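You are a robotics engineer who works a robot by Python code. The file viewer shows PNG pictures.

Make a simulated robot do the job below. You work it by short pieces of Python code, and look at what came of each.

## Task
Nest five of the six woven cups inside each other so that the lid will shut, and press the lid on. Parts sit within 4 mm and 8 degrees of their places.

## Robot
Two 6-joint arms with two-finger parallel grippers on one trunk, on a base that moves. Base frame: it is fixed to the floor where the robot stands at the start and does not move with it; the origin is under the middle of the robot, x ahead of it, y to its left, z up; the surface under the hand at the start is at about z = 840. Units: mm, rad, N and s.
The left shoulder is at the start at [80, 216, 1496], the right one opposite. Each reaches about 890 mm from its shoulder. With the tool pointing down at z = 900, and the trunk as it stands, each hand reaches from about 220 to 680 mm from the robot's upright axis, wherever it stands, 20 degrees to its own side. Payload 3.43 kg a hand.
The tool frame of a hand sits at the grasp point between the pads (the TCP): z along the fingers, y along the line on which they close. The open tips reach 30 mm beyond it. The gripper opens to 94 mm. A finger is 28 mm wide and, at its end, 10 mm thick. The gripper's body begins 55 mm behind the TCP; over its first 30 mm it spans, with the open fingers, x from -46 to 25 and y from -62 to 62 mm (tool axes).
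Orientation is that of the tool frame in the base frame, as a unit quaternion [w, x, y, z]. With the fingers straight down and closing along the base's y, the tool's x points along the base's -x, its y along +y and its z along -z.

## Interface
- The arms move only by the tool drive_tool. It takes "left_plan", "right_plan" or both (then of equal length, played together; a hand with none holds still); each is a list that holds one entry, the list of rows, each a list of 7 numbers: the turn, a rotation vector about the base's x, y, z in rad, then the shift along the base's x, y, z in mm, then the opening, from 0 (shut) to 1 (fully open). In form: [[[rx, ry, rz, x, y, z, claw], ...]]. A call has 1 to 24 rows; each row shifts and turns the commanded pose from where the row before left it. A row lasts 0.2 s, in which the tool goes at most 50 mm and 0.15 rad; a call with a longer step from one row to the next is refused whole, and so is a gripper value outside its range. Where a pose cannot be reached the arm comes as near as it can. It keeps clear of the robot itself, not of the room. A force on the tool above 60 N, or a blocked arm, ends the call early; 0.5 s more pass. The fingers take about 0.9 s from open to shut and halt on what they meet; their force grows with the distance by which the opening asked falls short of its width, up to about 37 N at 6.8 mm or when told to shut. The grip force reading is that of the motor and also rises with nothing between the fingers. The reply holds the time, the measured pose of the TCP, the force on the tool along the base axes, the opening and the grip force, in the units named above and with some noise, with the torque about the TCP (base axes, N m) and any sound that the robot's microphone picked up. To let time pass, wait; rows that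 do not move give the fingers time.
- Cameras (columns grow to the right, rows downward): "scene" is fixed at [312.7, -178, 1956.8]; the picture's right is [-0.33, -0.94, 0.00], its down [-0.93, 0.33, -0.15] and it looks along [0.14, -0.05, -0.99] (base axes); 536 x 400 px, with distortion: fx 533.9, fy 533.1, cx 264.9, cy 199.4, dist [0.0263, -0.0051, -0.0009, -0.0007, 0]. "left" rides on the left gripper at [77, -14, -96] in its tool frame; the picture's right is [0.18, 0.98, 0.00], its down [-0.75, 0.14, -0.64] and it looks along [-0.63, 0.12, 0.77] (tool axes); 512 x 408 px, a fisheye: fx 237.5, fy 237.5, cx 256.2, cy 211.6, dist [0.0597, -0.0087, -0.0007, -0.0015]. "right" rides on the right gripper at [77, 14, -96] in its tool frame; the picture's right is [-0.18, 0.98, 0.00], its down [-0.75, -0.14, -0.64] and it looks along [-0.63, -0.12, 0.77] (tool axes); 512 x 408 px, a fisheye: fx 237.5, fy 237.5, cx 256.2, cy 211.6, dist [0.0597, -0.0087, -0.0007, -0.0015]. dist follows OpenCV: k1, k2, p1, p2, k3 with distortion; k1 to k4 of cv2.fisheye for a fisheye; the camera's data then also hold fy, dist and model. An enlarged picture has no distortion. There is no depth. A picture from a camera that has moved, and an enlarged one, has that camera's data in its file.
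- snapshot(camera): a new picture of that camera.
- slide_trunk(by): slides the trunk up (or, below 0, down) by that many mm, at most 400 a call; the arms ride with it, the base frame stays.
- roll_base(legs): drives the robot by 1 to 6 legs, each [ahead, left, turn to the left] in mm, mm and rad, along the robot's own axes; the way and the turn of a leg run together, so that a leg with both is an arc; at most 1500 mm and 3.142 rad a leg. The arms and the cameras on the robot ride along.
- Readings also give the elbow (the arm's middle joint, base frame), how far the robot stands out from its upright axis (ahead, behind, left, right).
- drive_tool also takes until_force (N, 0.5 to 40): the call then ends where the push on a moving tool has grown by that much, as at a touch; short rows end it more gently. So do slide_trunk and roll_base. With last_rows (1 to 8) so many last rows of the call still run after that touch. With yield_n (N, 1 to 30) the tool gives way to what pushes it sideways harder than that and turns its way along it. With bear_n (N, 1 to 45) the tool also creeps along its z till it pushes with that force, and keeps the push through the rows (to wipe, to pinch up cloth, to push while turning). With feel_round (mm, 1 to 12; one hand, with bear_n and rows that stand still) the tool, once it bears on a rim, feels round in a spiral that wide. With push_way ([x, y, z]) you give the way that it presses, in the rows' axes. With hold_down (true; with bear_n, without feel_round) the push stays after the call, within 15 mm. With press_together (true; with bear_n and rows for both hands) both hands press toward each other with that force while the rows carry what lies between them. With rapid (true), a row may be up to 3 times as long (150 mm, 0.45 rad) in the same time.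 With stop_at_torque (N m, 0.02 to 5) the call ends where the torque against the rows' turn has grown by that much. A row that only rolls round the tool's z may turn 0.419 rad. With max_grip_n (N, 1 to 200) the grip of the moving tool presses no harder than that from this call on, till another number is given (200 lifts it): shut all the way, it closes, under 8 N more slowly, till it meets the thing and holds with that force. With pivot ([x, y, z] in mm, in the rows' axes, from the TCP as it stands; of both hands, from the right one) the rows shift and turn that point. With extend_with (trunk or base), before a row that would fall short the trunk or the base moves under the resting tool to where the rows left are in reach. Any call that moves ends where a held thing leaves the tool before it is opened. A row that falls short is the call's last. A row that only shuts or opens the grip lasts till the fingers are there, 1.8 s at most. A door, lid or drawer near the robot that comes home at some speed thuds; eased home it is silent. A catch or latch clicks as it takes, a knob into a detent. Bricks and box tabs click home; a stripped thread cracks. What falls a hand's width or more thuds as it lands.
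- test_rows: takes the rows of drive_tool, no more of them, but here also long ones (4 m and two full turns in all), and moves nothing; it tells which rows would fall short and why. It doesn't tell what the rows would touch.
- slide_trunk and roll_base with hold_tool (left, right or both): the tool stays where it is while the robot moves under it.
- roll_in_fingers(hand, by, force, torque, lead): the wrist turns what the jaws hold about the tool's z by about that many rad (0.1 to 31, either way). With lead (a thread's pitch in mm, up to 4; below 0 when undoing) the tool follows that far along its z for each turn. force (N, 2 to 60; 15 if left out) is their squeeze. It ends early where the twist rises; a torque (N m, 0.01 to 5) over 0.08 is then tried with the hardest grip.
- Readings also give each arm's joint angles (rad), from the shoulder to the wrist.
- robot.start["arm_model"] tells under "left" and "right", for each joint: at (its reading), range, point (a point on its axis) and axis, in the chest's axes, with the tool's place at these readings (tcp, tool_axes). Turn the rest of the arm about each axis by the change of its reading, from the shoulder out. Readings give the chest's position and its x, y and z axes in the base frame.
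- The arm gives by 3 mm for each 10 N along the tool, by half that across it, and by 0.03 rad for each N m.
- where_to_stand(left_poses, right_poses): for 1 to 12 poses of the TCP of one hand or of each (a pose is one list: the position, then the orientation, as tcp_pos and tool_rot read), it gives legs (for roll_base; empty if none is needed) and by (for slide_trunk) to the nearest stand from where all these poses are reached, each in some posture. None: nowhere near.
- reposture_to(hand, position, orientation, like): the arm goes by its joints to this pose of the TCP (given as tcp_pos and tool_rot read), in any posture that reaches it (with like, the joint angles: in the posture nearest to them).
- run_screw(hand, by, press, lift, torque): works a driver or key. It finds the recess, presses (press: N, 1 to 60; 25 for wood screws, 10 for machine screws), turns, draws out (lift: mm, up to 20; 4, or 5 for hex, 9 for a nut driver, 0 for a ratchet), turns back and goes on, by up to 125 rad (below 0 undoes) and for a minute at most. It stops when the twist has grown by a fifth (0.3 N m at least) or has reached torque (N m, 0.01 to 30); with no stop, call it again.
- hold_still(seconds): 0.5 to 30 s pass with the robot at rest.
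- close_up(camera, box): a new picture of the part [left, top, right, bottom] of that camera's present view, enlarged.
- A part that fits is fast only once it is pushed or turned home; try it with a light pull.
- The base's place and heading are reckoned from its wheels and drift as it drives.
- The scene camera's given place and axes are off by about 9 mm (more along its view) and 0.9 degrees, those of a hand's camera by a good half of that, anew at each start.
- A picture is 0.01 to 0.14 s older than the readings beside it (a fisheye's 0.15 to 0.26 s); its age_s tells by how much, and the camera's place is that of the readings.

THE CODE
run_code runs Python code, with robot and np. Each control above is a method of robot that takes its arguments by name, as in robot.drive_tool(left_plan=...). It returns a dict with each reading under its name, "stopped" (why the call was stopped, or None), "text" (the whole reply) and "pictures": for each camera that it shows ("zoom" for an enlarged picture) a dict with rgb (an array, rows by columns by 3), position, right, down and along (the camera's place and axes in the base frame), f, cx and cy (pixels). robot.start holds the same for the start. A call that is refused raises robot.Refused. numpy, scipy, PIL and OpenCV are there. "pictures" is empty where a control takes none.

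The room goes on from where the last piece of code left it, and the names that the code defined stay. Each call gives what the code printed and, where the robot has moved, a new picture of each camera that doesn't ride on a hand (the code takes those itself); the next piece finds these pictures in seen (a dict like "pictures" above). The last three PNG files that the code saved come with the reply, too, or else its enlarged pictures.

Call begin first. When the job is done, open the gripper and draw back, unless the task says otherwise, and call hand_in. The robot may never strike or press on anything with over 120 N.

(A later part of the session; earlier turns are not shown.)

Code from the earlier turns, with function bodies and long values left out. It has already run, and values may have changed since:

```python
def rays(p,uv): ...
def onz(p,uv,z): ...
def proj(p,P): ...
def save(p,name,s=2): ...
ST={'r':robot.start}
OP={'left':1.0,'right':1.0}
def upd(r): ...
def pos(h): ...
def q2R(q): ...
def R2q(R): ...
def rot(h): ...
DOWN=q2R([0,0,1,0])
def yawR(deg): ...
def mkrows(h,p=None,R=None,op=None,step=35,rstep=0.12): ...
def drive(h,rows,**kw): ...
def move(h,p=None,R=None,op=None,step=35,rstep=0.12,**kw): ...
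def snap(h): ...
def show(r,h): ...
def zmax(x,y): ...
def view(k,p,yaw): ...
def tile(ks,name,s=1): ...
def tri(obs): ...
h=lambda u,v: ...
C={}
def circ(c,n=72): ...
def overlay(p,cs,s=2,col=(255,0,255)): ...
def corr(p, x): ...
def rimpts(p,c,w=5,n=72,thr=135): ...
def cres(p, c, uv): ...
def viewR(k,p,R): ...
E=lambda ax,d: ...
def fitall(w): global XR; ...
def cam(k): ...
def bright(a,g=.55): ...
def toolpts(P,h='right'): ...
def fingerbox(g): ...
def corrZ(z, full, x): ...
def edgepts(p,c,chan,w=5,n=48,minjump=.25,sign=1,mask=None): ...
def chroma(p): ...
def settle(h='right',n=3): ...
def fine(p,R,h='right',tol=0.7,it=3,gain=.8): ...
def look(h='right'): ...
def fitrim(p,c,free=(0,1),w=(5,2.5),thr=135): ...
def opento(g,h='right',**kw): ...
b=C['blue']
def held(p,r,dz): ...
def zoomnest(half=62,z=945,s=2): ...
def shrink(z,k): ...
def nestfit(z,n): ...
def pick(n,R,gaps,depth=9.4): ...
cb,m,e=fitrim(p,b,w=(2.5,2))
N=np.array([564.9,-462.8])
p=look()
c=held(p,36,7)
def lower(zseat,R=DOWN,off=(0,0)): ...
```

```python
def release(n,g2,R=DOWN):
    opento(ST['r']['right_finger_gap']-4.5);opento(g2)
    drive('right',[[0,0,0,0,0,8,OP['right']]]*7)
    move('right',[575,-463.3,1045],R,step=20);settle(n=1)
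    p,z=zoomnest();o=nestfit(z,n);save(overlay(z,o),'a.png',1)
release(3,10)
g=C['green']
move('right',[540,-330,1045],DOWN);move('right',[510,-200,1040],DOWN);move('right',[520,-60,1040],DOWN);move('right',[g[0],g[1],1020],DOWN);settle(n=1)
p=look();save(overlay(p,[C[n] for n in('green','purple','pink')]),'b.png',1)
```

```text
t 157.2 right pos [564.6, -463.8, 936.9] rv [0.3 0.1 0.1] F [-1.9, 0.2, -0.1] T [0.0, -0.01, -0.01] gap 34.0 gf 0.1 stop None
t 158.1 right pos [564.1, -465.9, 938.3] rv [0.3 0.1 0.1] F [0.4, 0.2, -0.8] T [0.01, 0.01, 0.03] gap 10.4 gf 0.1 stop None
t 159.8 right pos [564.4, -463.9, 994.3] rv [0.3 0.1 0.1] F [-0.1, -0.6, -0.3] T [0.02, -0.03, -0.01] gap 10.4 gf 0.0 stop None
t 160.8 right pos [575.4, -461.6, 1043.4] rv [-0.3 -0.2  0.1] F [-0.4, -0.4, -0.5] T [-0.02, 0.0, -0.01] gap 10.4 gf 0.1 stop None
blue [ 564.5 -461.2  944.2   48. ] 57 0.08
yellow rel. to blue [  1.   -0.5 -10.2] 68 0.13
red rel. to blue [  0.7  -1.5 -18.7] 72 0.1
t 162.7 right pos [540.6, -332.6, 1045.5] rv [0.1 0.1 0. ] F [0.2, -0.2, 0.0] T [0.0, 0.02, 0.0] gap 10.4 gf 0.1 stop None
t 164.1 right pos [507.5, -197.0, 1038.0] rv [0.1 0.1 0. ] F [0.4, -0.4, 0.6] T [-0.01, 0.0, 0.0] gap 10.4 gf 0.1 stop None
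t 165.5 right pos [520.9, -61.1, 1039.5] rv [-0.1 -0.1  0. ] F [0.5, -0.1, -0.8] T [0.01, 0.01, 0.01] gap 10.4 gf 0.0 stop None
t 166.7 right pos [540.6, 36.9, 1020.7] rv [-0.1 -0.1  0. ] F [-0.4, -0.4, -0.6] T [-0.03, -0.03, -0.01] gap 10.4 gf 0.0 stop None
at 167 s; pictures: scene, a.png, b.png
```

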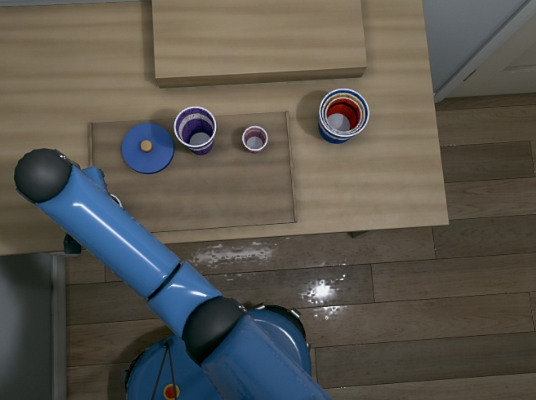

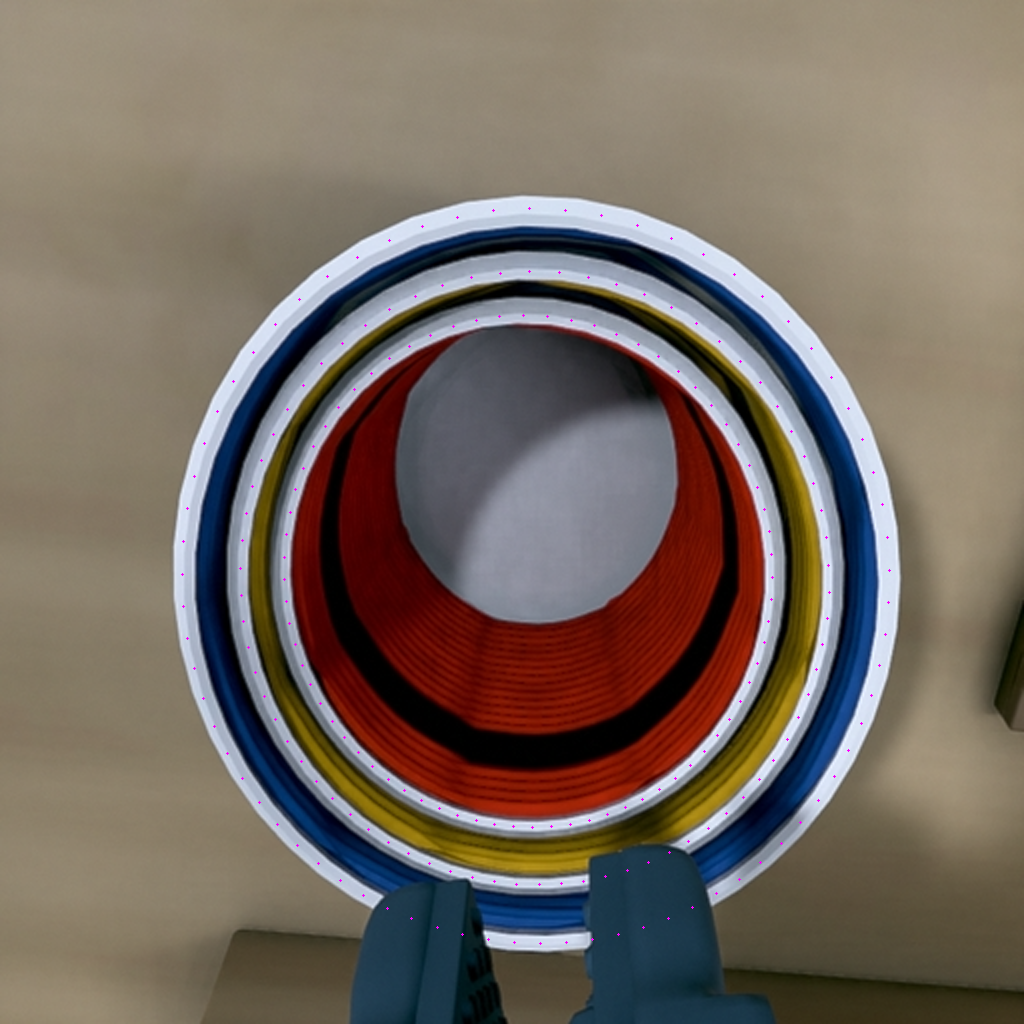

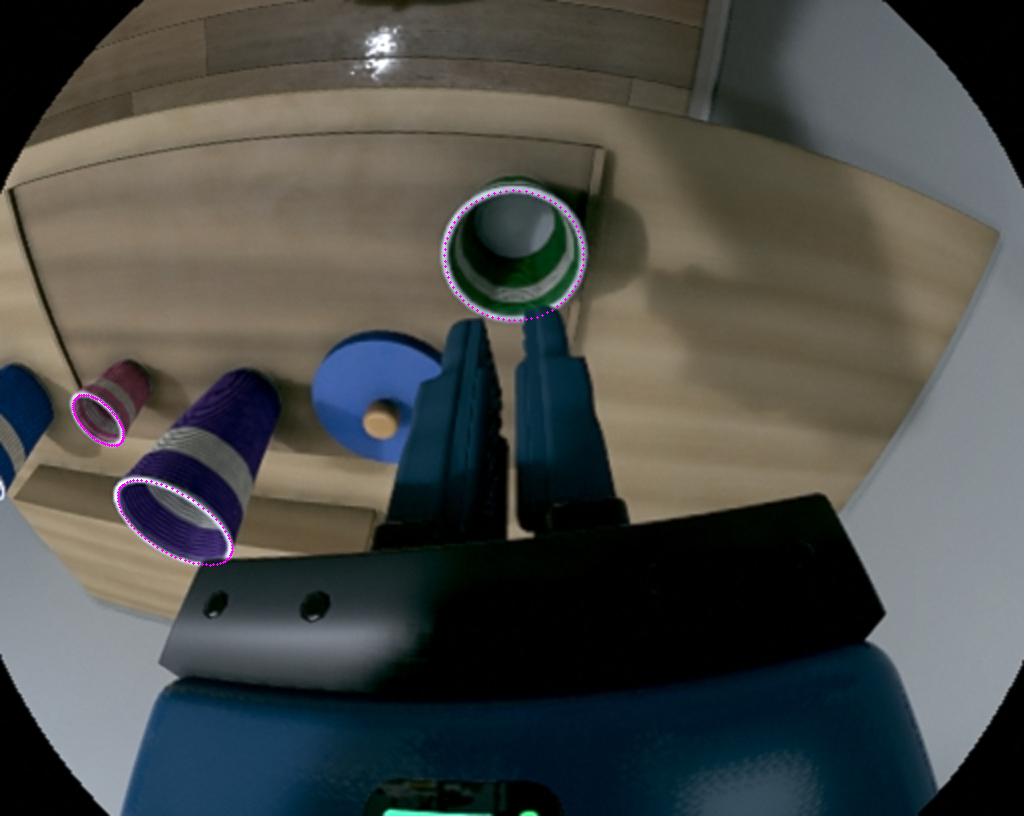

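```python
import functools
_fit=fitrim
def fitrim(p,c,free=(0,1),w=(5,2.5),thr=100): return _fit(p,c,free,w,thr)
z0=pick('green',DOWN,(18.5,22.5,26.5,30.3,34))
```

```text
t 168.2 right pos [538.5, 37.1, 968.5] rv [-0.1  0.   0. ] F [1.6, -0.5, -0.6] T [0.01, 0.01, 0.0] gap 10.4 gf 0.1 stop None
check [539.8  39.1 918.   30.2] 41 0.14
t 170.8 right pos [539.7, 38.7, 928.3] rv [-0.1 -0.1  0. ] F [0.3, -0.6, 0.2] T [-0.04, -0.01, -0.06] gap 10.4 gf 0.1 stop None
fine 0 [539.7  38.7 928.4] err [ 0.1 -0.4 -1. ] [0.11 0.11 0.  ]
t 172.4 right pos [539.8, 38.4, 928.1] rv [ 0.3 -0.1  0. ] F [1.1, 0.3, 0.3] T [-0.01, 0.01, 0.0] gap 18.0 gf 0.1 stop None
t 172.8 right pos [539.7, 37.3, 927.7] rv [ 0.3 -0.1  0. ] F [-0.8, 0.3, -0.2] T [0.0, 0.0, 0.02] gap 22.2 gf 0.1 stop None
t 173.2 right pos [540.4, 38.5, 928.3] rv [ 0.3 -0.1  0. ] F [0.0, -1.3, 0.3] T [0.0, 0.0, -0.02] gap 24.4 gf 0.0 stop None
t 173.8 right pos [539.6, 37.7, 928.5] rv [ 0.3 -0.1  0. ] F [-0.9, 0.4, 0.3] T [0.01, -0.03, 0.01] gap 26.4 gf 0.0 stop None
t 174.4 right pos [539.7, 37.8, 928.5] rv [ 0.3 -0.1  0. ] F [0.7, 1.4, -0.6] T [-0.02, 0.01, 0.03] gap 26.5 gf 0.1 stop None
before [-3.4  1.2 -6.9]
t 175.8 right pos [540.0, 37.5, 944.7] rv [ 0.3 -0.1  0. ] F [-0.2, 0.0, 0.0] T [0.0, 0.03, 0.04] gap 26.6 gf 0.1 stop None
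after [-2.8  1.1 -6.9]
at 176 s; pictures: scene, a.png
```

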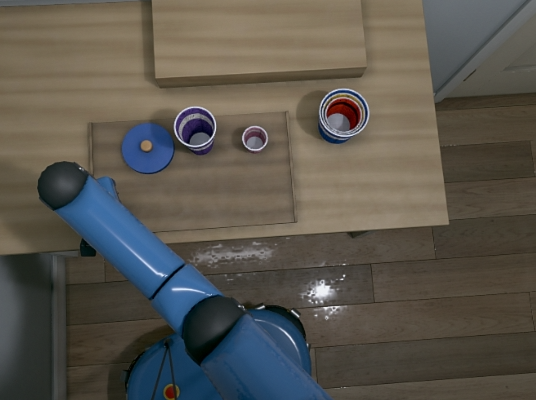

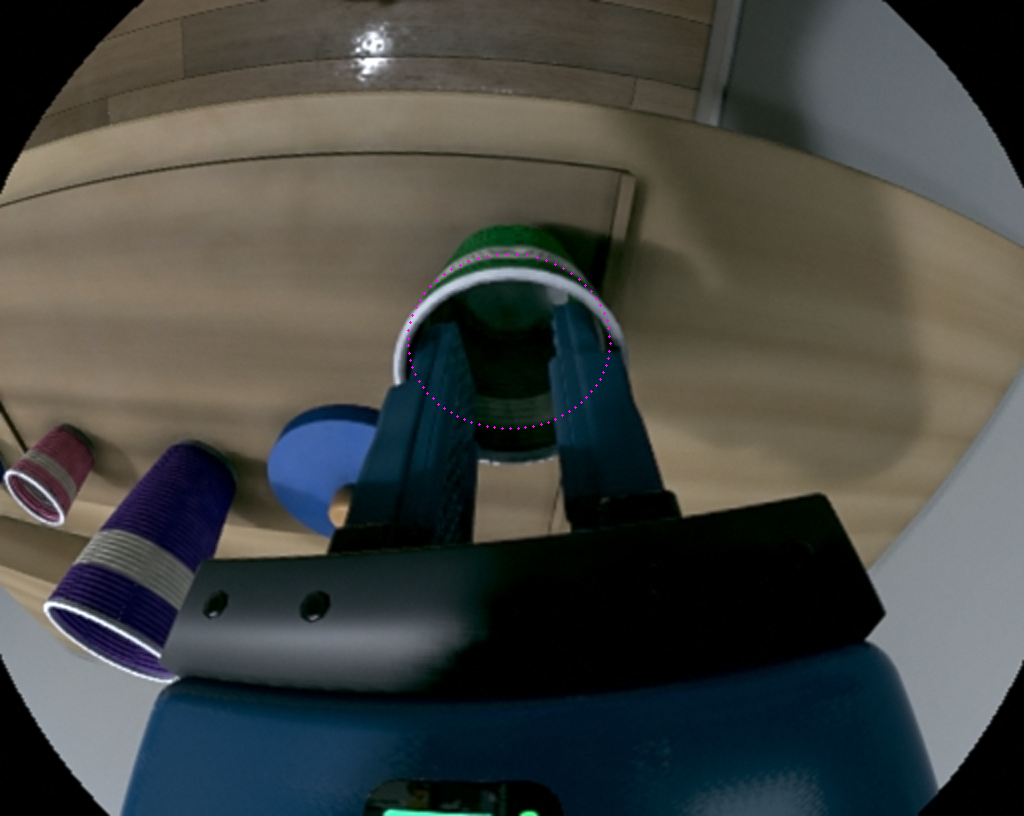

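```python
move('right',[535,35,1030],DOWN,step=15)
move('right',[505,-80,1035],DOWN,step=20)
move('right',[503,-230,1040],DOWN,step=20)
move('right',[550,-335,1055],DOWN,step=15);settle(n=1)
p=look();cb,m,e=fitrim(p,b,w=(2,2));print(cb.round(1),m,e)
assert m>30 and np.hypot(*(cb-b)[:2])<2.5
move('right',[*N,1055],DOWN,step=15);fine([*N,1045],DOWN,tol=1.2,it=2,gain=.6)
p=look();c=fitrim(p,[*pos('right')[:2],pos('right')[2]-9.5,30.2],thr=70);print(c,c[0][:3]-pos('right'));print(fitrim(p,b,w=(2,2)));save(overlay(p,[b,c[0]]),'a.png',1)
```

```text
t 177.9 right pos [532.7, 35.8, 1028.2] rv [0. 0. 0.] F [0.5, 0.0, 0.3] T [0.0, -0.05, 0.0] gap 26.7 gf 0.0 stop None
t 179.7 right pos [506.0, -81.7, 1033.7] rv [0. 0. 0.] F [0.5, -0.6, -0.1] T [-0.01, 0.0, -0.02] gap 27.1 gf 0.1 stop None
t 182.1 right pos [504.2, -228.0, 1041.6] rv [-0.1  0.   0. ] F [0.5, -0.8, -0.4] T [-0.04, -0.02, 0.02] gap 27.2 gf 0.1 stop None
t 184.9 right pos [549.7, -335.1, 1053.9] rv [0. 0. 0.] F [-0.2, -0.3, 0.4] T [-0.01, 0.05, -0.02] gap 27.1 gf 0.0 stop None
[ 565.6 -463.1  944.8   48. ] 72 0.09
t 187.7 right pos [566.2, -465.8, 1055.4] rv [0.  0.1 0. ] F [0.6, 0.4, -0.2] T [0.0, 0.0, -0.01] gap 27.1 gf 0.0 stop None
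fine 2 [ 563.9 -463.8 1047.2] err [ 1.   1.  -2.2] [0. 0. 0.]
(array([ 563.84753156, -463.31709729, 1037.7       ,   30.2       ]), 38, 0.29) [-0.05246844  0.48290271 -9.5       ]
(array([ 564.7661854 , -462.82326527,  944.76627427,   47.96118849]), 46, 0.08)
at 192 s; pictures: scene, a.png
```

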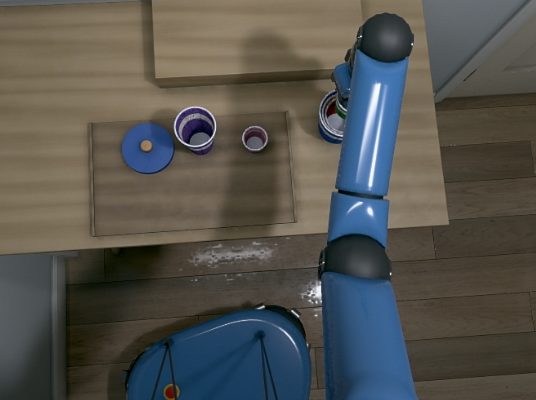

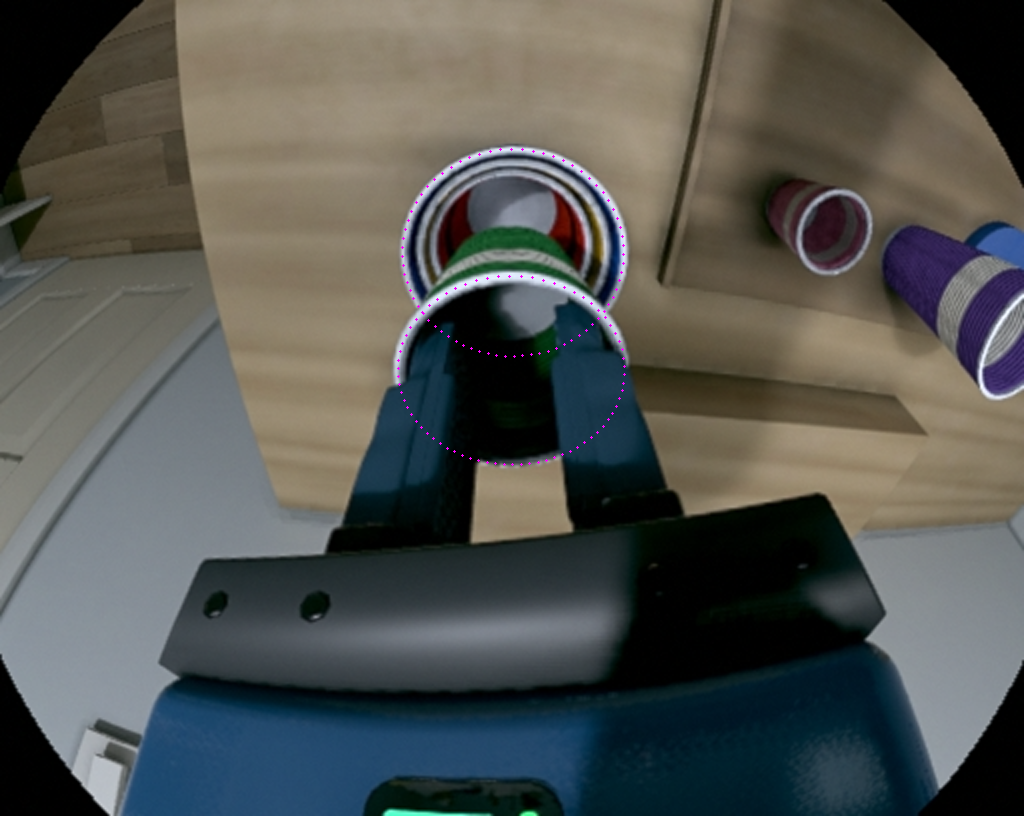

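```python
N=np.array([564.9,-463.4])
lower(931)
```

```text
t 195.2 right pos [566.1, -462.0, 970.5] rv [0.  0.1 0. ] F [0.2, 0.2, -0.5] T [-0.01, 0.0, 0.0] gap 27.2 gf 0.1 stop None
t 197.2 right pos [563.9, -463.0, 938.8] rv [0. 0. 0.] F [0.1, 0.1, -0.1] T [0.01, 0.0, 0.01] gap 27.2 gf 0.1 stop None
fine 2 [ 563.7 -464.6  940.2] err [ 1.2  1.2 -0.2] [ 0.06 -0.   -0.  ]
t 204.3 right pos [564.3, -464.1, 931.2] rv [0.  0.1 0. ] F [-0.1, -0.6, 0.5] T [0.02, -0.02, 0.01] gap 27.6 gf 0.1 stop stopped in row 14 (right hand): the force on the tool changed by as much as was asked; the commanded pose now lies on the row's line, as far along as the tool got
  >> stopped in row 14 (right hand): the force on the tool changed by as much as was asked; the commanded pose now lies on the row's line, as far along as the tool got
t 204.9 right pos [564.3, -464.0, 931.2] rv [0. 0. 0.] F [0.0, 0.2, 0.8] T [0.05, 0.0, -0.01] gap 27.6 gf 0.0 stop None
at 205 s; pictures: scene, a.png
```

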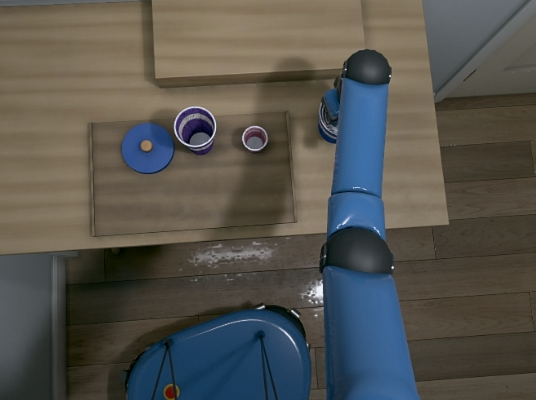

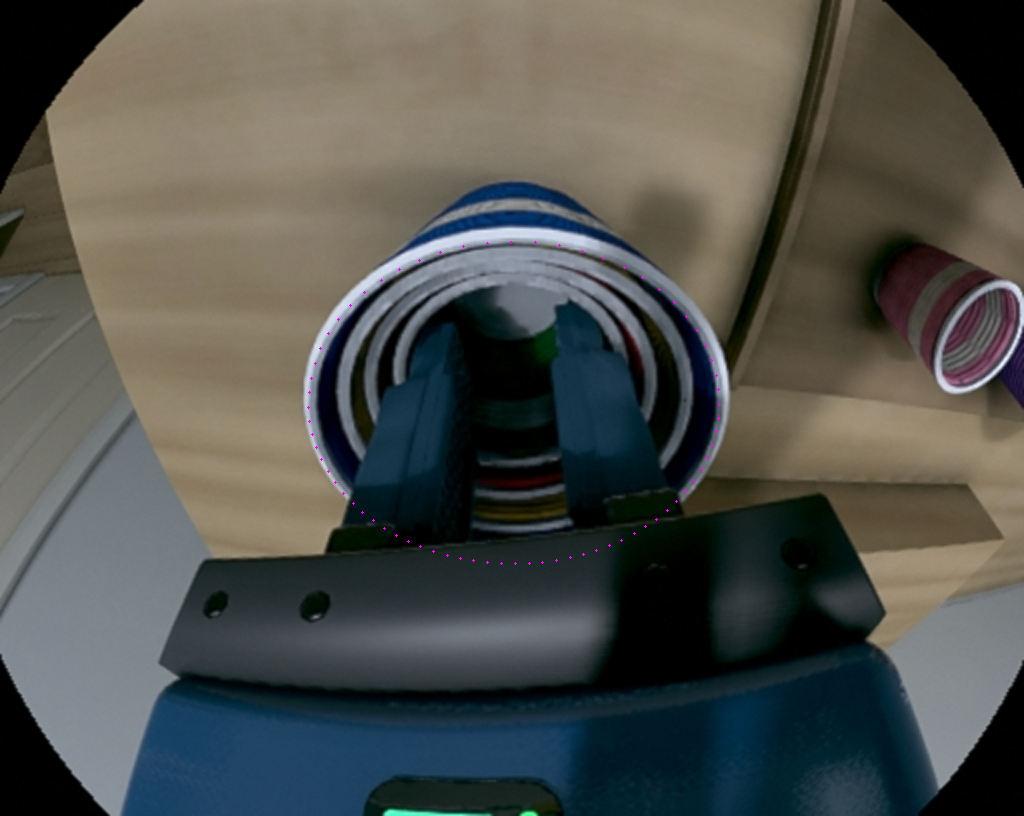

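```python
release(4,3)
pk=C['pink']
move('right',[pk[0],-330,1045],yawR(65));move('right',[pk[0],pk[1],1030],yawR(65));settle(n=1)
p=look();save(overlay(p,[C[n] for n in('purple','pink')]),'b.png',1)
```

```text
t 205.7 right pos [564.7, -465.1, 929.4] rv [0.  0.1 0. ] F [0.4, 0.2, 0.0] T [-0.01, 0.0, 0.02] gap 21.4 gf 0.0 stop None
t 206.7 right pos [564.3, -464.9, 929.8] rv [0.  0.1 0. ] F [-0.3, -0.2, -0.1] T [0.0, -0.04, 0.0] gap 2.9 gf 0.0 stop None
t 208.5 right pos [565.1, -463.7, 985.4] rv [0.  0.1 0. ] F [-0.1, -0.1, -0.5] T [0.02, -0.01, -0.02] gap 2.9 gf 0.1 stop None
t 209.8 right pos [574.2, -462.3, 1046.3] rv [0.  0.1 0. ] F [-0.2, -0.4, 0.2] T [-0.02, -0.03, 0.02] gap 2.9 gf 0.0 stop None
blue [ 565.4 -462.3  945.9   48. ] 57 0.09
yellow rel. to blue [  1.   -0.5 -10.4] 67 0.1
red rel. to blue [  0.8  -1.5 -18.9] 72 0.11
green rel. to blue [  1.8  -2.7 -27.1] 72 0.04
t 212.8 right pos [583.9, -330.7, 1045.1] rv [ 0.2 -0.4 64.8] F [0.0, 0.6, -0.1] T [0.01, -0.03, -0.02] gap 2.9 gf 0.0 stop None
t 213.7 right pos [580.8, -284.9, 1028.9] rv [ 0.   0.1 64.8] F [-0.1, 0.3, 0.1] T [-0.03, -0.02, -0.01] gap 2.9 gf 0.1 stop None
at 214 s; pictures: scene, a.png, b.png
```

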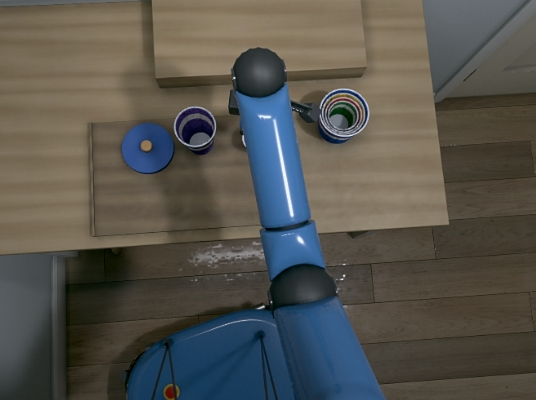

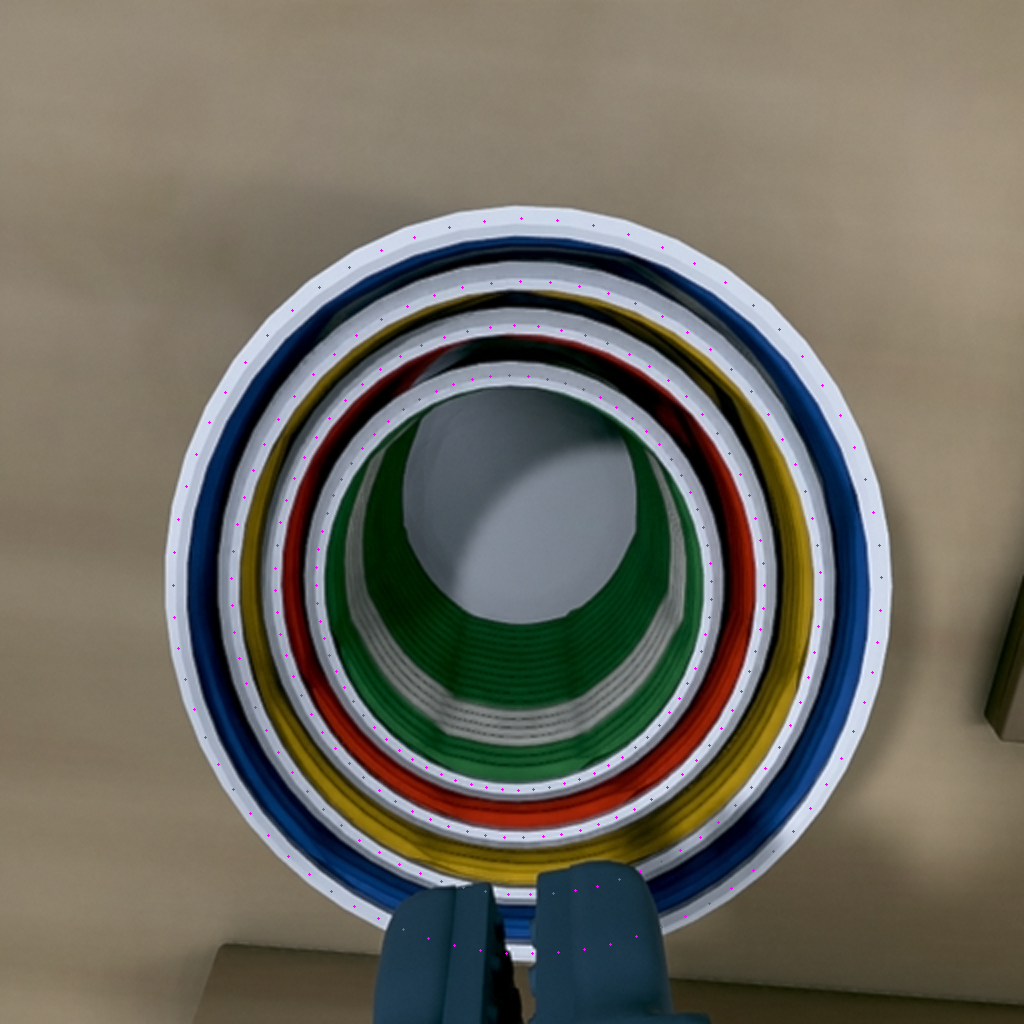

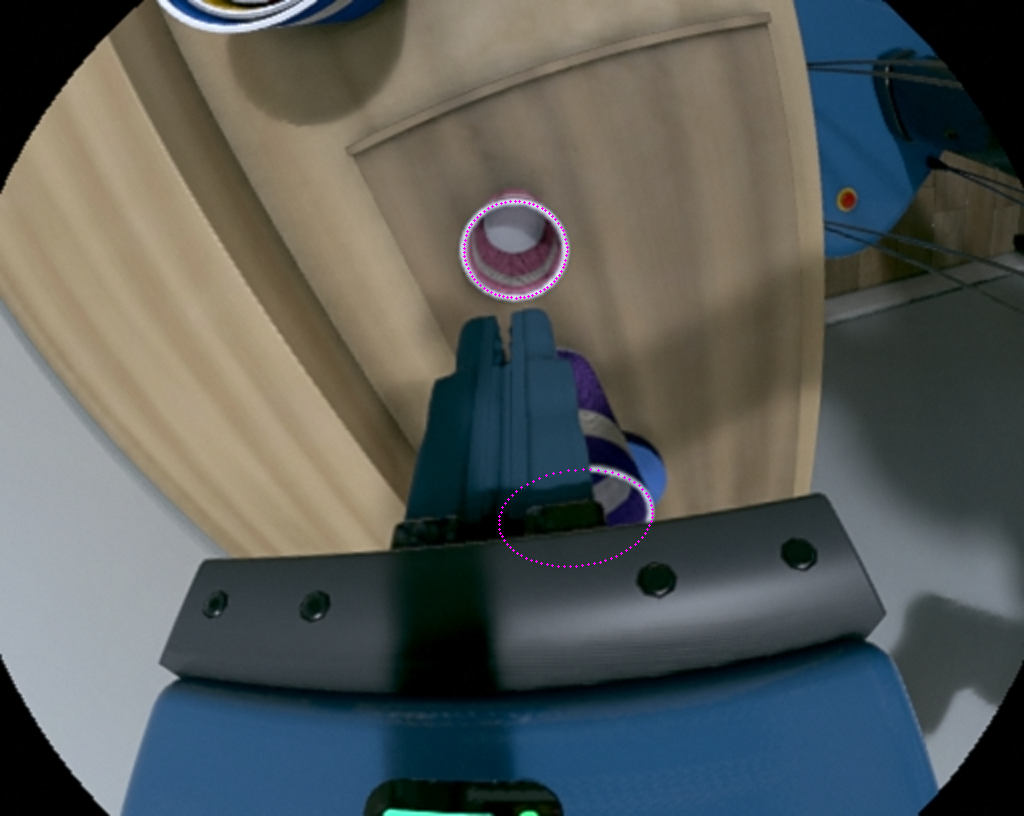

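```python
move('right',[570,-400,1040],yawR(25),op=0.12)
N=np.array([564.5,-462.3])
move('right',[*N,1000],DOWN);settle(n=1)
p=look();cb,m,e=fitrim(p,b,w=(2,2));print(cb.round(1),m,e)
assert m>25 and np.hypot(*(cb-b)[:2])<2.5
r=move('right',[*N,931],DOWN,step=8,until_force=3)
fine([*N,930.5],DOWN,tol=.8,it=3,gain=.6)
for gg in (19,23,27):opento(gg)
settle(n=2);print(pos('right'))
p=look();print(fitrim(p,b,free=(0,1,2),w=(3,2)));save(overlay(p,[b]),'a.png',1)
```

```text
t 215.8 right pos [568.6, -402.4, 1038.2] rv [ 0.1  0.3 25.3] F [0.1, 0.4, -0.5] T [0.0, 0.01, -0.03] gap 10.8 gf 0.1 stop None
t 217.0 right pos [566.0, -461.6, 1001.6] rv [ 0.1  0.  -0.2] F [1.5, -0.1, -0.4] T [-0.01, 0.0, -0.04] gap 10.8 gf 0.1 stop None
[ 565.2 -462.6  944.8   48. ] 54 0.13
t 220.9 right pos [565.8, -460.8, 929.5] rv [ 0.1  0.  -0.1] F [-0.3, 0.0, 0.1] T [0.0, -0.02, 0.03] gap 10.8 gf 0.1 stop None
fine 1 [ 564.1 -462.2  930.1] err [ 0.4 -0.1  0.4] [0.   0.   0.11]
t 224.2 right pos [564.4, -462.2, 929.7] rv [ 0.   0.  -0.1] F [0.2, 1.1, -0.6] T [-0.03, -0.02, 0.01] gap 18.9 gf 0.0 stop None
t 224.9 right pos [564.1, -462.1, 930.2] rv [ 0.   0.  -0.1] F [-0.3, 0.1, -0.3] T [-0.03, -0.01, 0.02] gap 22.7 gf 0.1 stop None
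t 225.2 right pos [564.3, -462.1, 930.2] rv [ 0.1  0.1 -0.1] F [0.1, 0.3, 1.4] T [0.0, 0.02, 0.02] gap 25.4 gf 0.0 stop None
[ 564.3 -462.1  930.1]
(array([ 564.48381969, -461.3716647 ,  946.05003146,   47.96118849]), 37, 0.14)
at 226 s; pictures: scene, a.png
```

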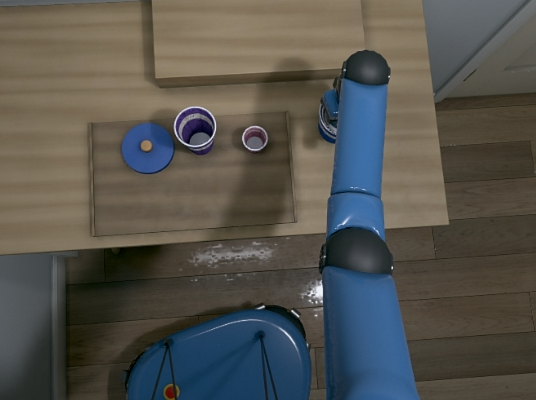

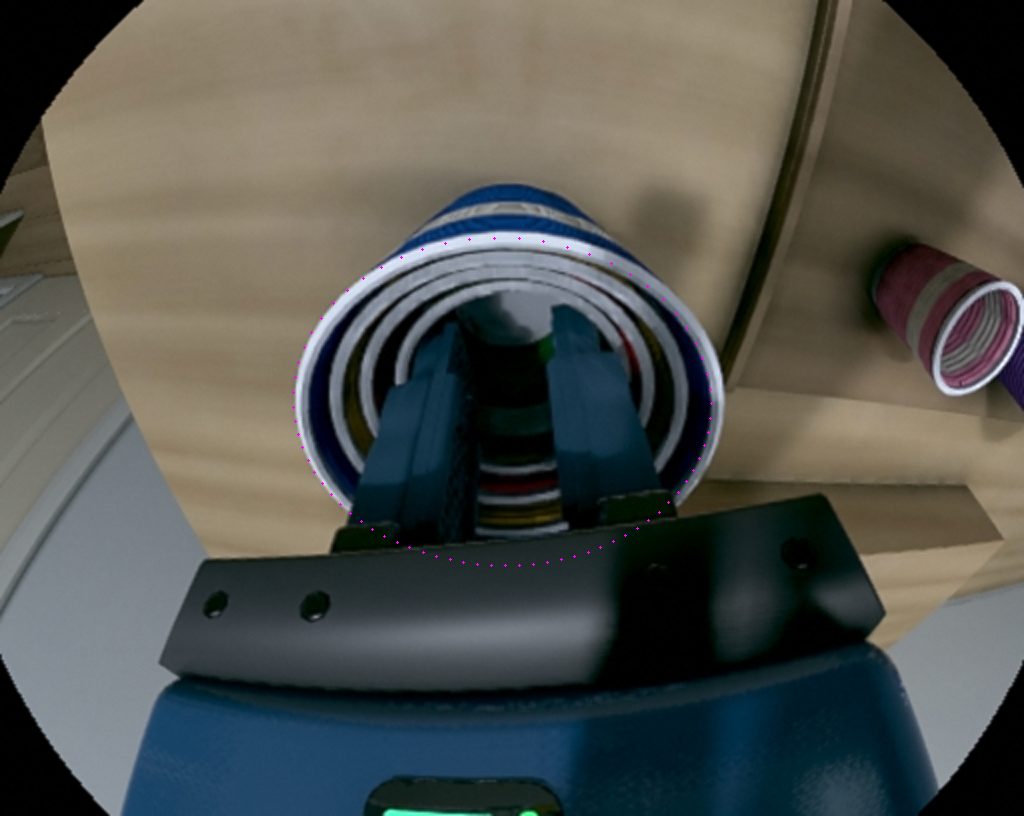

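```python
release(4,3)
```

```text
t 227.7 right pos [564.1, -461.7, 928.9] rv [ 0.  -0.3 -0.1] F [0.0, 0.1, 0.0] T [0.01, -0.02, -0.01] gap 20.5 gf 0.0 stop None
t 228.2 right pos [564.5, -461.8, 928.4] rv [ 0.  -0.3 -0.1] F [0.8, -0.4, -1.3] T [-0.03, 0.0, 0.03] gap 3.4 gf 0.1 stop None
t 230.0 right pos [563.7, -461.7, 985.4] rv [ 0.  -0.3 -0.1] F [0.0, 0.0, 0.2] T [0.0, 0.0, -0.01] gap 3.4 gf 0.0 stop None
t 231.2 right pos [573.9, -464.3, 1044.6] rv [ 0.   0.  -0.1] F [0.1, -0.2, -0.4] T [-0.01, 0.0, -0.05] gap 3.4 gf 0.1 stop None
blue [ 565.5 -462.3  945.    48. ] 56 0.08
yellow rel. to blue [  1.1  -0.4 -10.4] 68 0.13
red rel. to blue [  1.4  -1.2 -18.6] 72 0.06
green rel. to blue [  1.7   0.3 -27.5] 72 0.04
at 232 s; pictures: scene, a.png
```

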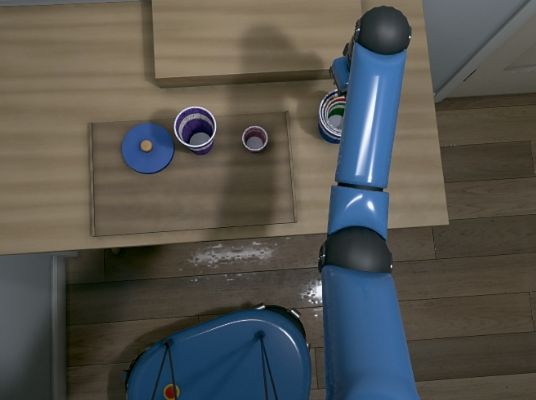

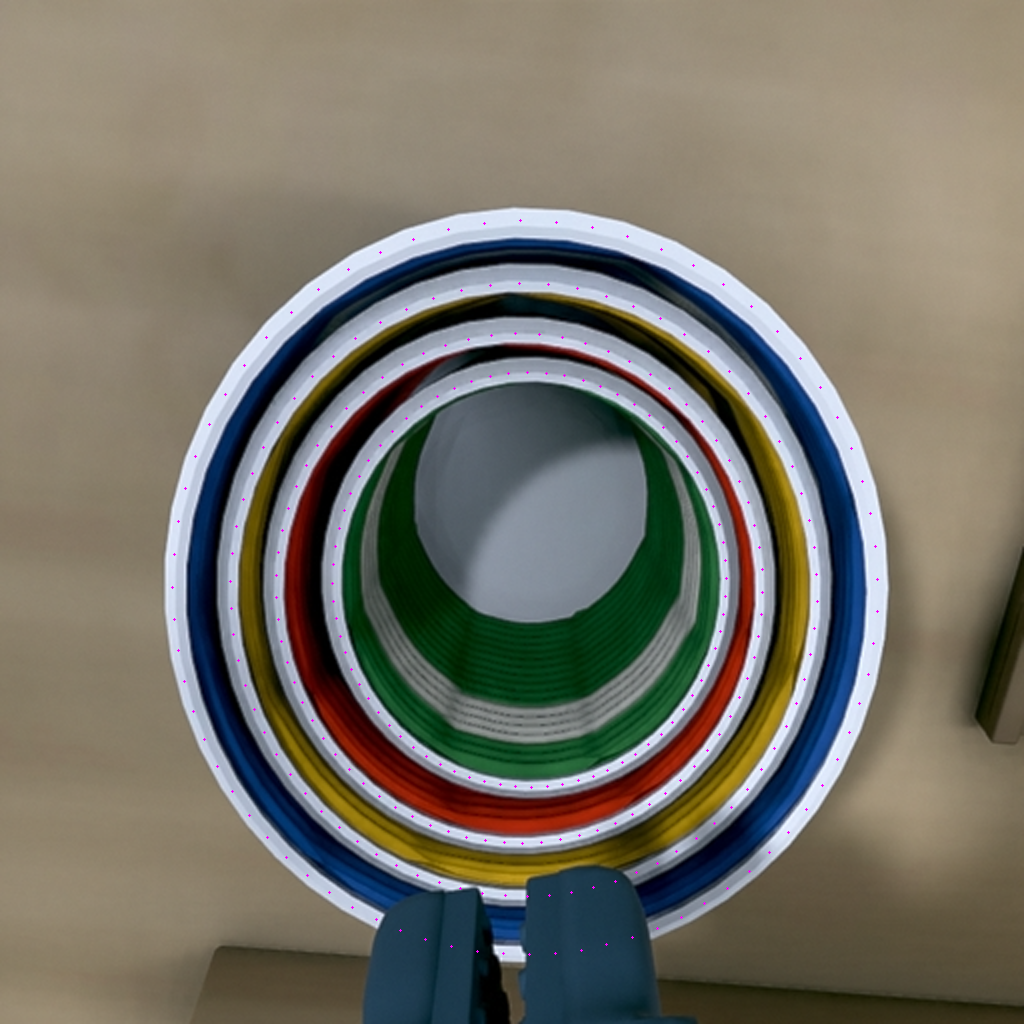

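```python
move('right',[pk[0],-330,1045],yawR(65),op=0.0);move('right',[pk[0],pk[1],1020],yawR(65));settle(n=1)
p=look();c,m,e=fitrim(p,pk,w=(3,2));print(c.round(1),m,e)
assert m>30 and np.hypot(*(c-pk)[:2])<3
move('right',[pk[0],pk[1],956],yawR(65),step=8,until_force=3);settle(n=1)
p=look();print(fitrim(p,pk,w=(3,2)));save(overlay(p,[C[n] for n in('purple','pink')]),'b.png',1)
robot.close_up(camera='scene',box=[150,50,350,200]);
```

```text
t 234.2 right pos [582.7, -328.7, 1046.4] rv [-0.6  0.1 64.9] F [-0.3, -0.9, -0.1] T [-0.02, -0.01, -0.01] gap 0.0 gf 28.8 stop None
t 235.1 right pos [582.2, -283.8, 1022.8] rv [ 0.2  0.2 65.1] F [0.2, -0.7, 0.0] T [-0.01, 0.01, -0.02] gap 0.0 gf 29.3 stop None
[ 581.8 -282.3  905.7   24.3] 72 0.12
t 238.7 right pos [583.1, -283.6, 953.7] rv [-0.1  0.  65.1] F [0.7, 0.0, 0.4] T [0.01, 0.0, -0.03] gap 0.0 gf 28.1 stop None
(array([ 582.20794485, -283.4684275 ,  905.66335517,   24.2797384 ]), 42, 0.07)
at 239 s; pictures: scene, b.png
```

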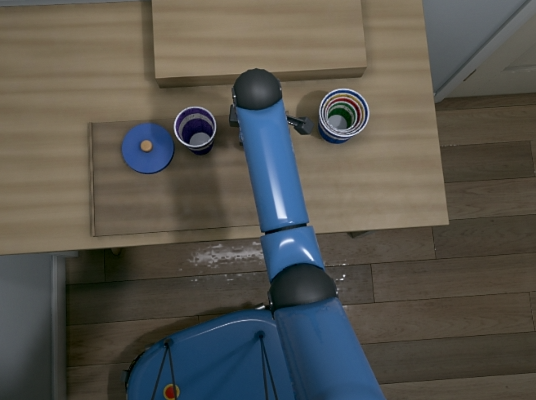

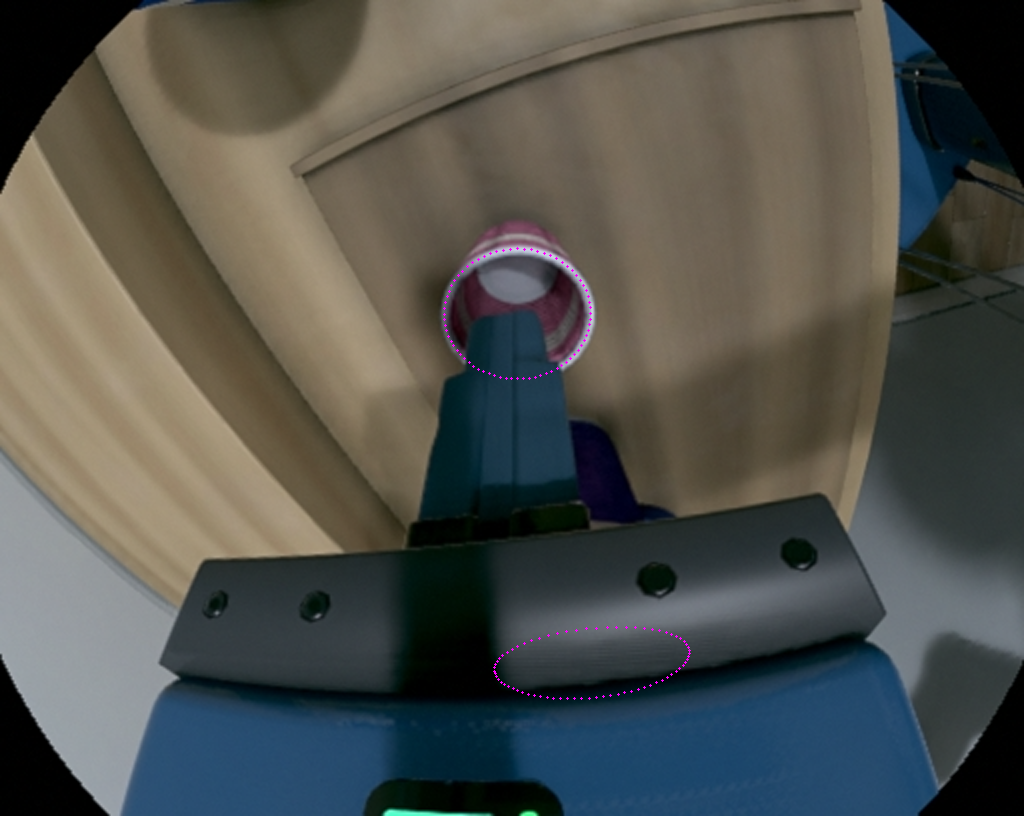

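```python
z0=pick('pink',yawR(65),(5,9,13,16.8,20.5),depth=10.4)
```

```text
t 239.6 right pos [582.2, -285.2, 955.3] rv [-0.2 -0.1 65.1] F [0.7, 0.7, 0.9] T [-0.01, 0.03, -0.01] gap 0.0 gf 28.8 stop None
check [ 581.2 -282.4  905.7   24.3] 50 0.2
t 242.0 right pos [582.6, -281.7, 915.1] rv [ 0.2 -0.5 65.1] F [0.1, -0.5, -0.4] T [-0.03, 0.02, -0.01] gap 0.0 gf 29.0 stop None
fine 1 [ 580.8 -283.8  915.9] err [0.9 0.7 0.2] [-0.06  0.1  -0.09]
t 245.4 right pos [581.1, -283.8, 915.6] rv [ 0.  -0.1 65.1] F [0.2, -0.6, 0.4] T [-0.02, 0.01, 0.01] gap 4.2 gf 0.0 stop None
t 246.2 right pos [582.0, -282.9, 917.6] rv [ 0.  -0.1 65.1] F [0.1, -0.2, -0.5] T [-0.01, -0.02, 0.02] gap 8.1 gf 0.1 stop None
t 247.0 right pos [581.4, -281.9, 915.2] rv [ 0.  -0.1 65.1] F [-0.7, 0.3, 0.4] T [0.03, 0.01, -0.01] gap 11.6 gf 0.1 stop None
t 247.8 right pos [581.6, -281.8, 915.2] rv [ 0.  -0.1 65.1] F [-0.2, 0.1, 0.0] T [0.03, -0.01, -0.01] gap 13.0 gf 0.0 stop None
t 248.4 right pos [581.6, -281.8, 915.2] rv [ 0.  -0.1 65.1] F [0.0, 0.1, 0.3] T [-0.01, 0.01, 0.02] gap 13.0 gf 0.0 stop None
before [-1.1 -3.6 -5.2]
t 249.8 right pos [582.2, -283.7, 932.1] rv [ 0.  -0.1 65.1] F [0.3, -0.3, -0.5] T [0.01, -0.05, -0.01] gap 13.5 gf 0.1 stop None
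after [-3.  -1.5 -7.6]
at 250 s; pictures: scene, a.png
```

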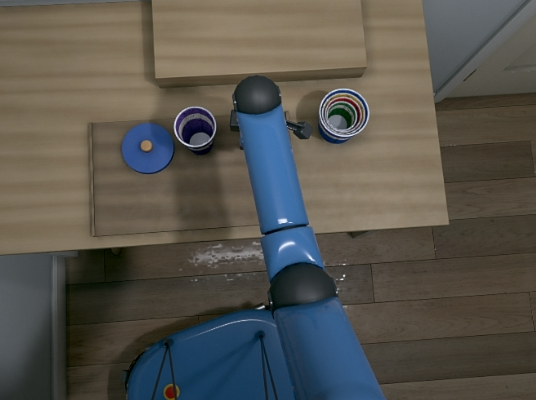

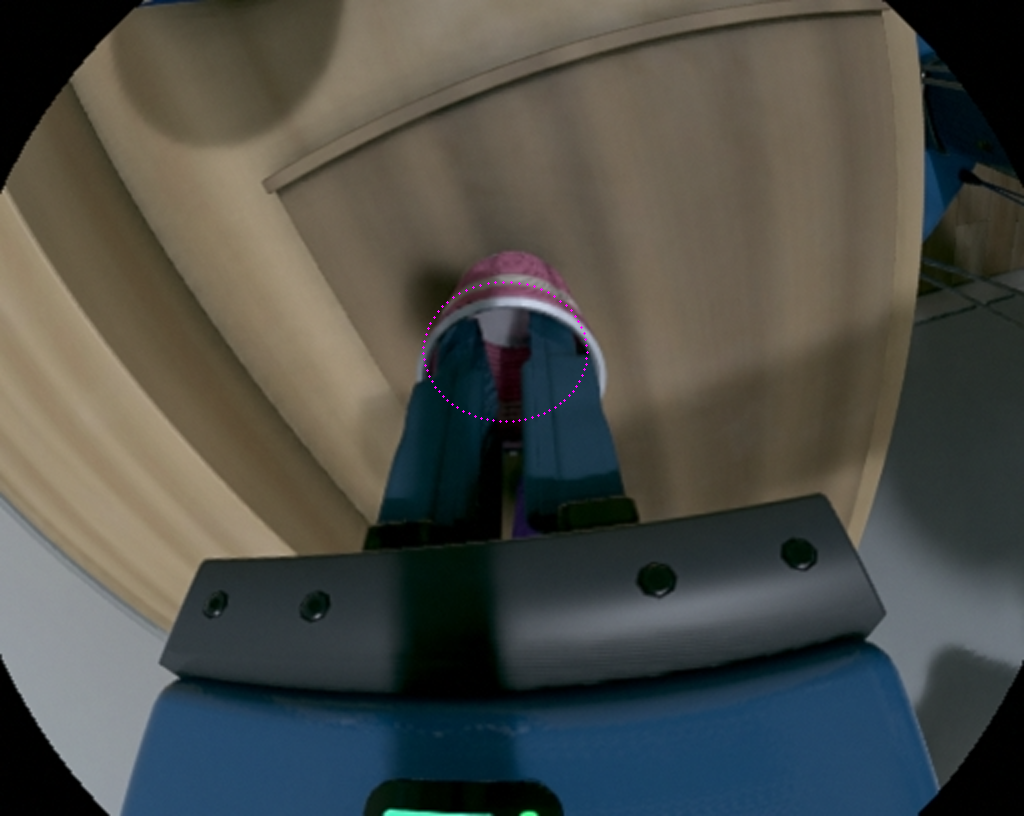

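```python
move('right',[581,-290,1035],yawR(65),step=20)
move('right',[572,-370,1040],yawR(30),step=20,rstep=.1)
p=look();cb,m,e=fitrim(p,b,w=(3,2));print(cb.round(1),m,e)
N=np.array([564.6,-462.6])
move('right',[*N,1030],DOWN,step=20,rstep=.1);settle(n=1)
p=look();c=fitrim(p,[*pos('right')[:2],pos('right')[2]-10,24.3],thr=70);print(c,c[0][:3]-pos('right'));print(fitrim(p,b,w=(2,2)));save(overlay(p,[b,c[0]]),'a.png',1)
```

```text
t 252.0 right pos [580.5, -289.9, 1035.8] rv [ 0.  -0.1 65.1] F [0.7, 0.3, -0.5] T [0.0, 0.03, -0.03] gap 13.5 gf 0.0 stop None
t 253.8 right pos [572.2, -371.5, 1039.2] rv [ 0.3 -0.1 29.5] F [0.4, -0.3, -0.3] T [0.05, 0.01, 0.02] gap 13.6 gf 0.1 stop None
[ 562.8 -463.5  944.8   48. ] 72 0.43
t 255.5 right pos [564.1, -462.3, 1030.1] rv [0.  0.5 0.1] F [0.2, 0.4, -0.8] T [0.01, 0.0, 0.02] gap 13.5 gf 0.0 stop None
(array([ 564.46711923, -461.34717259, 1020.2       ,   24.3       ]), 36, 0.28) [  0.26711923   0.65282741 -10.        ]
(array([ 564.95070618, -463.1478969 ,  944.76627427,   47.96118849]), 51, 0.14)
at 256 s; pictures: scene, a.png
```

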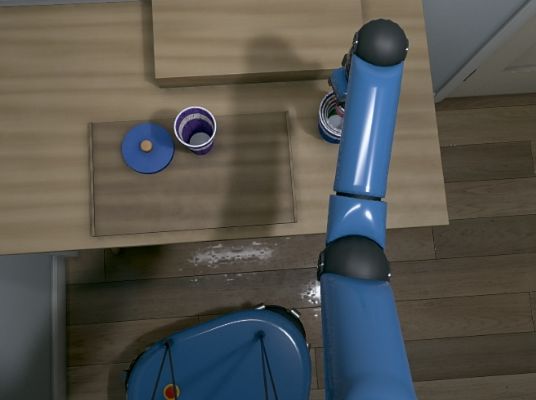

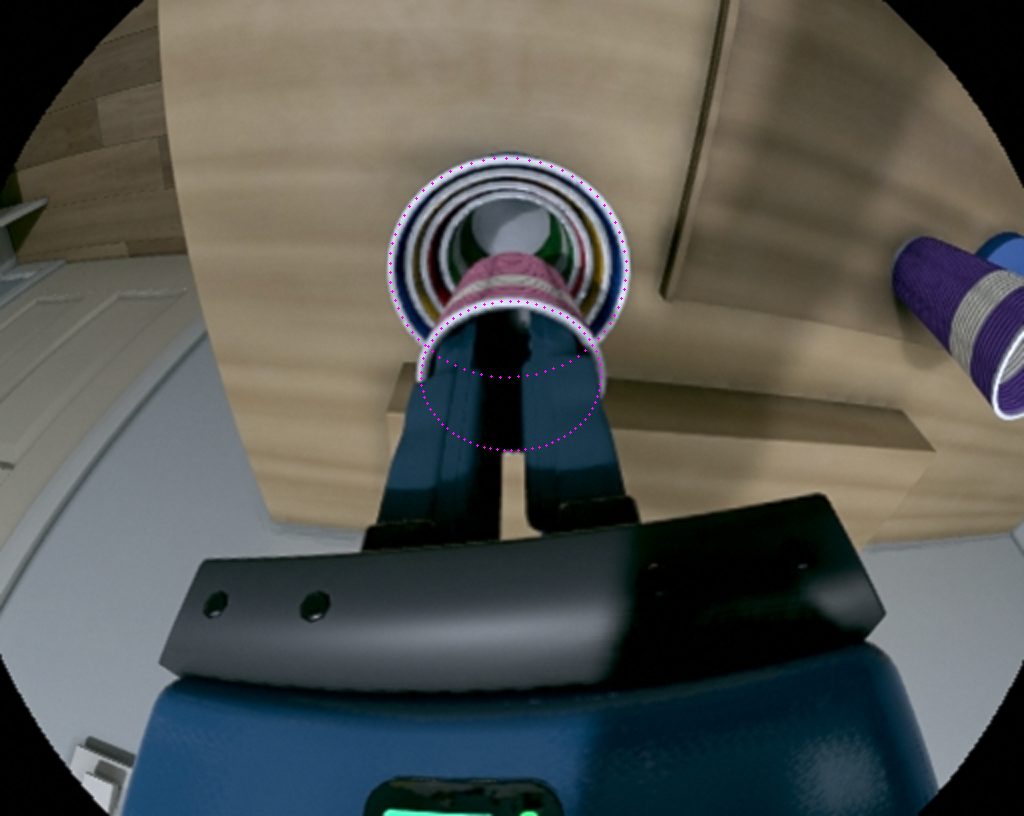

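```python
N=np.array([564.7,-462.8])
lower(922)
```

```text
t 259.2 right pos [564.3, -460.1, 963.0] rv [-0.1  0.   0.1] F [-0.3, 0.6, -0.2] T [0.01, -0.01, 0.0] gap 13.6 gf 0.1 stop None
t 261.0 right pos [565.1, -464.0, 928.7] rv [-0.1  0.   0.1] F [0.3, -0.2, 0.4] T [0.03, -0.01, -0.02] gap 13.6 gf 0.0 stop None
fine 1 [ 564.8 -463.3  931. ] err [-0.   0.5 -0. ] [-0.23  0.11  0.23]
t 266.4 right pos [564.7, -462.7, 923.7] rv [ 0.1 -0.1 -0.2] F [0.0, 0.2, 0.9] T [-0.04, -0.01, -0.02] gap 13.6 gf 0.1 stop stopped in row 11 (right hand): the force on the tool changed by as much as was asked; the commanded pose now lies on the row's line, as far along as the tool got
  >> stopped in row 11 (right hand): the force on the tool changed by as much as was asked; the commanded pose now lies on the row's line, as far along as the tool got
t 266.9 right pos [564.7, -462.7, 923.7] rv [ 0.1 -0.1 -0.2] F [0.2, -0.2, 1.8] T [0.01, 0.02, -0.01] gap 13.6 gf 0.1 stop None
at 267 s; pictures: scene, a.png
```

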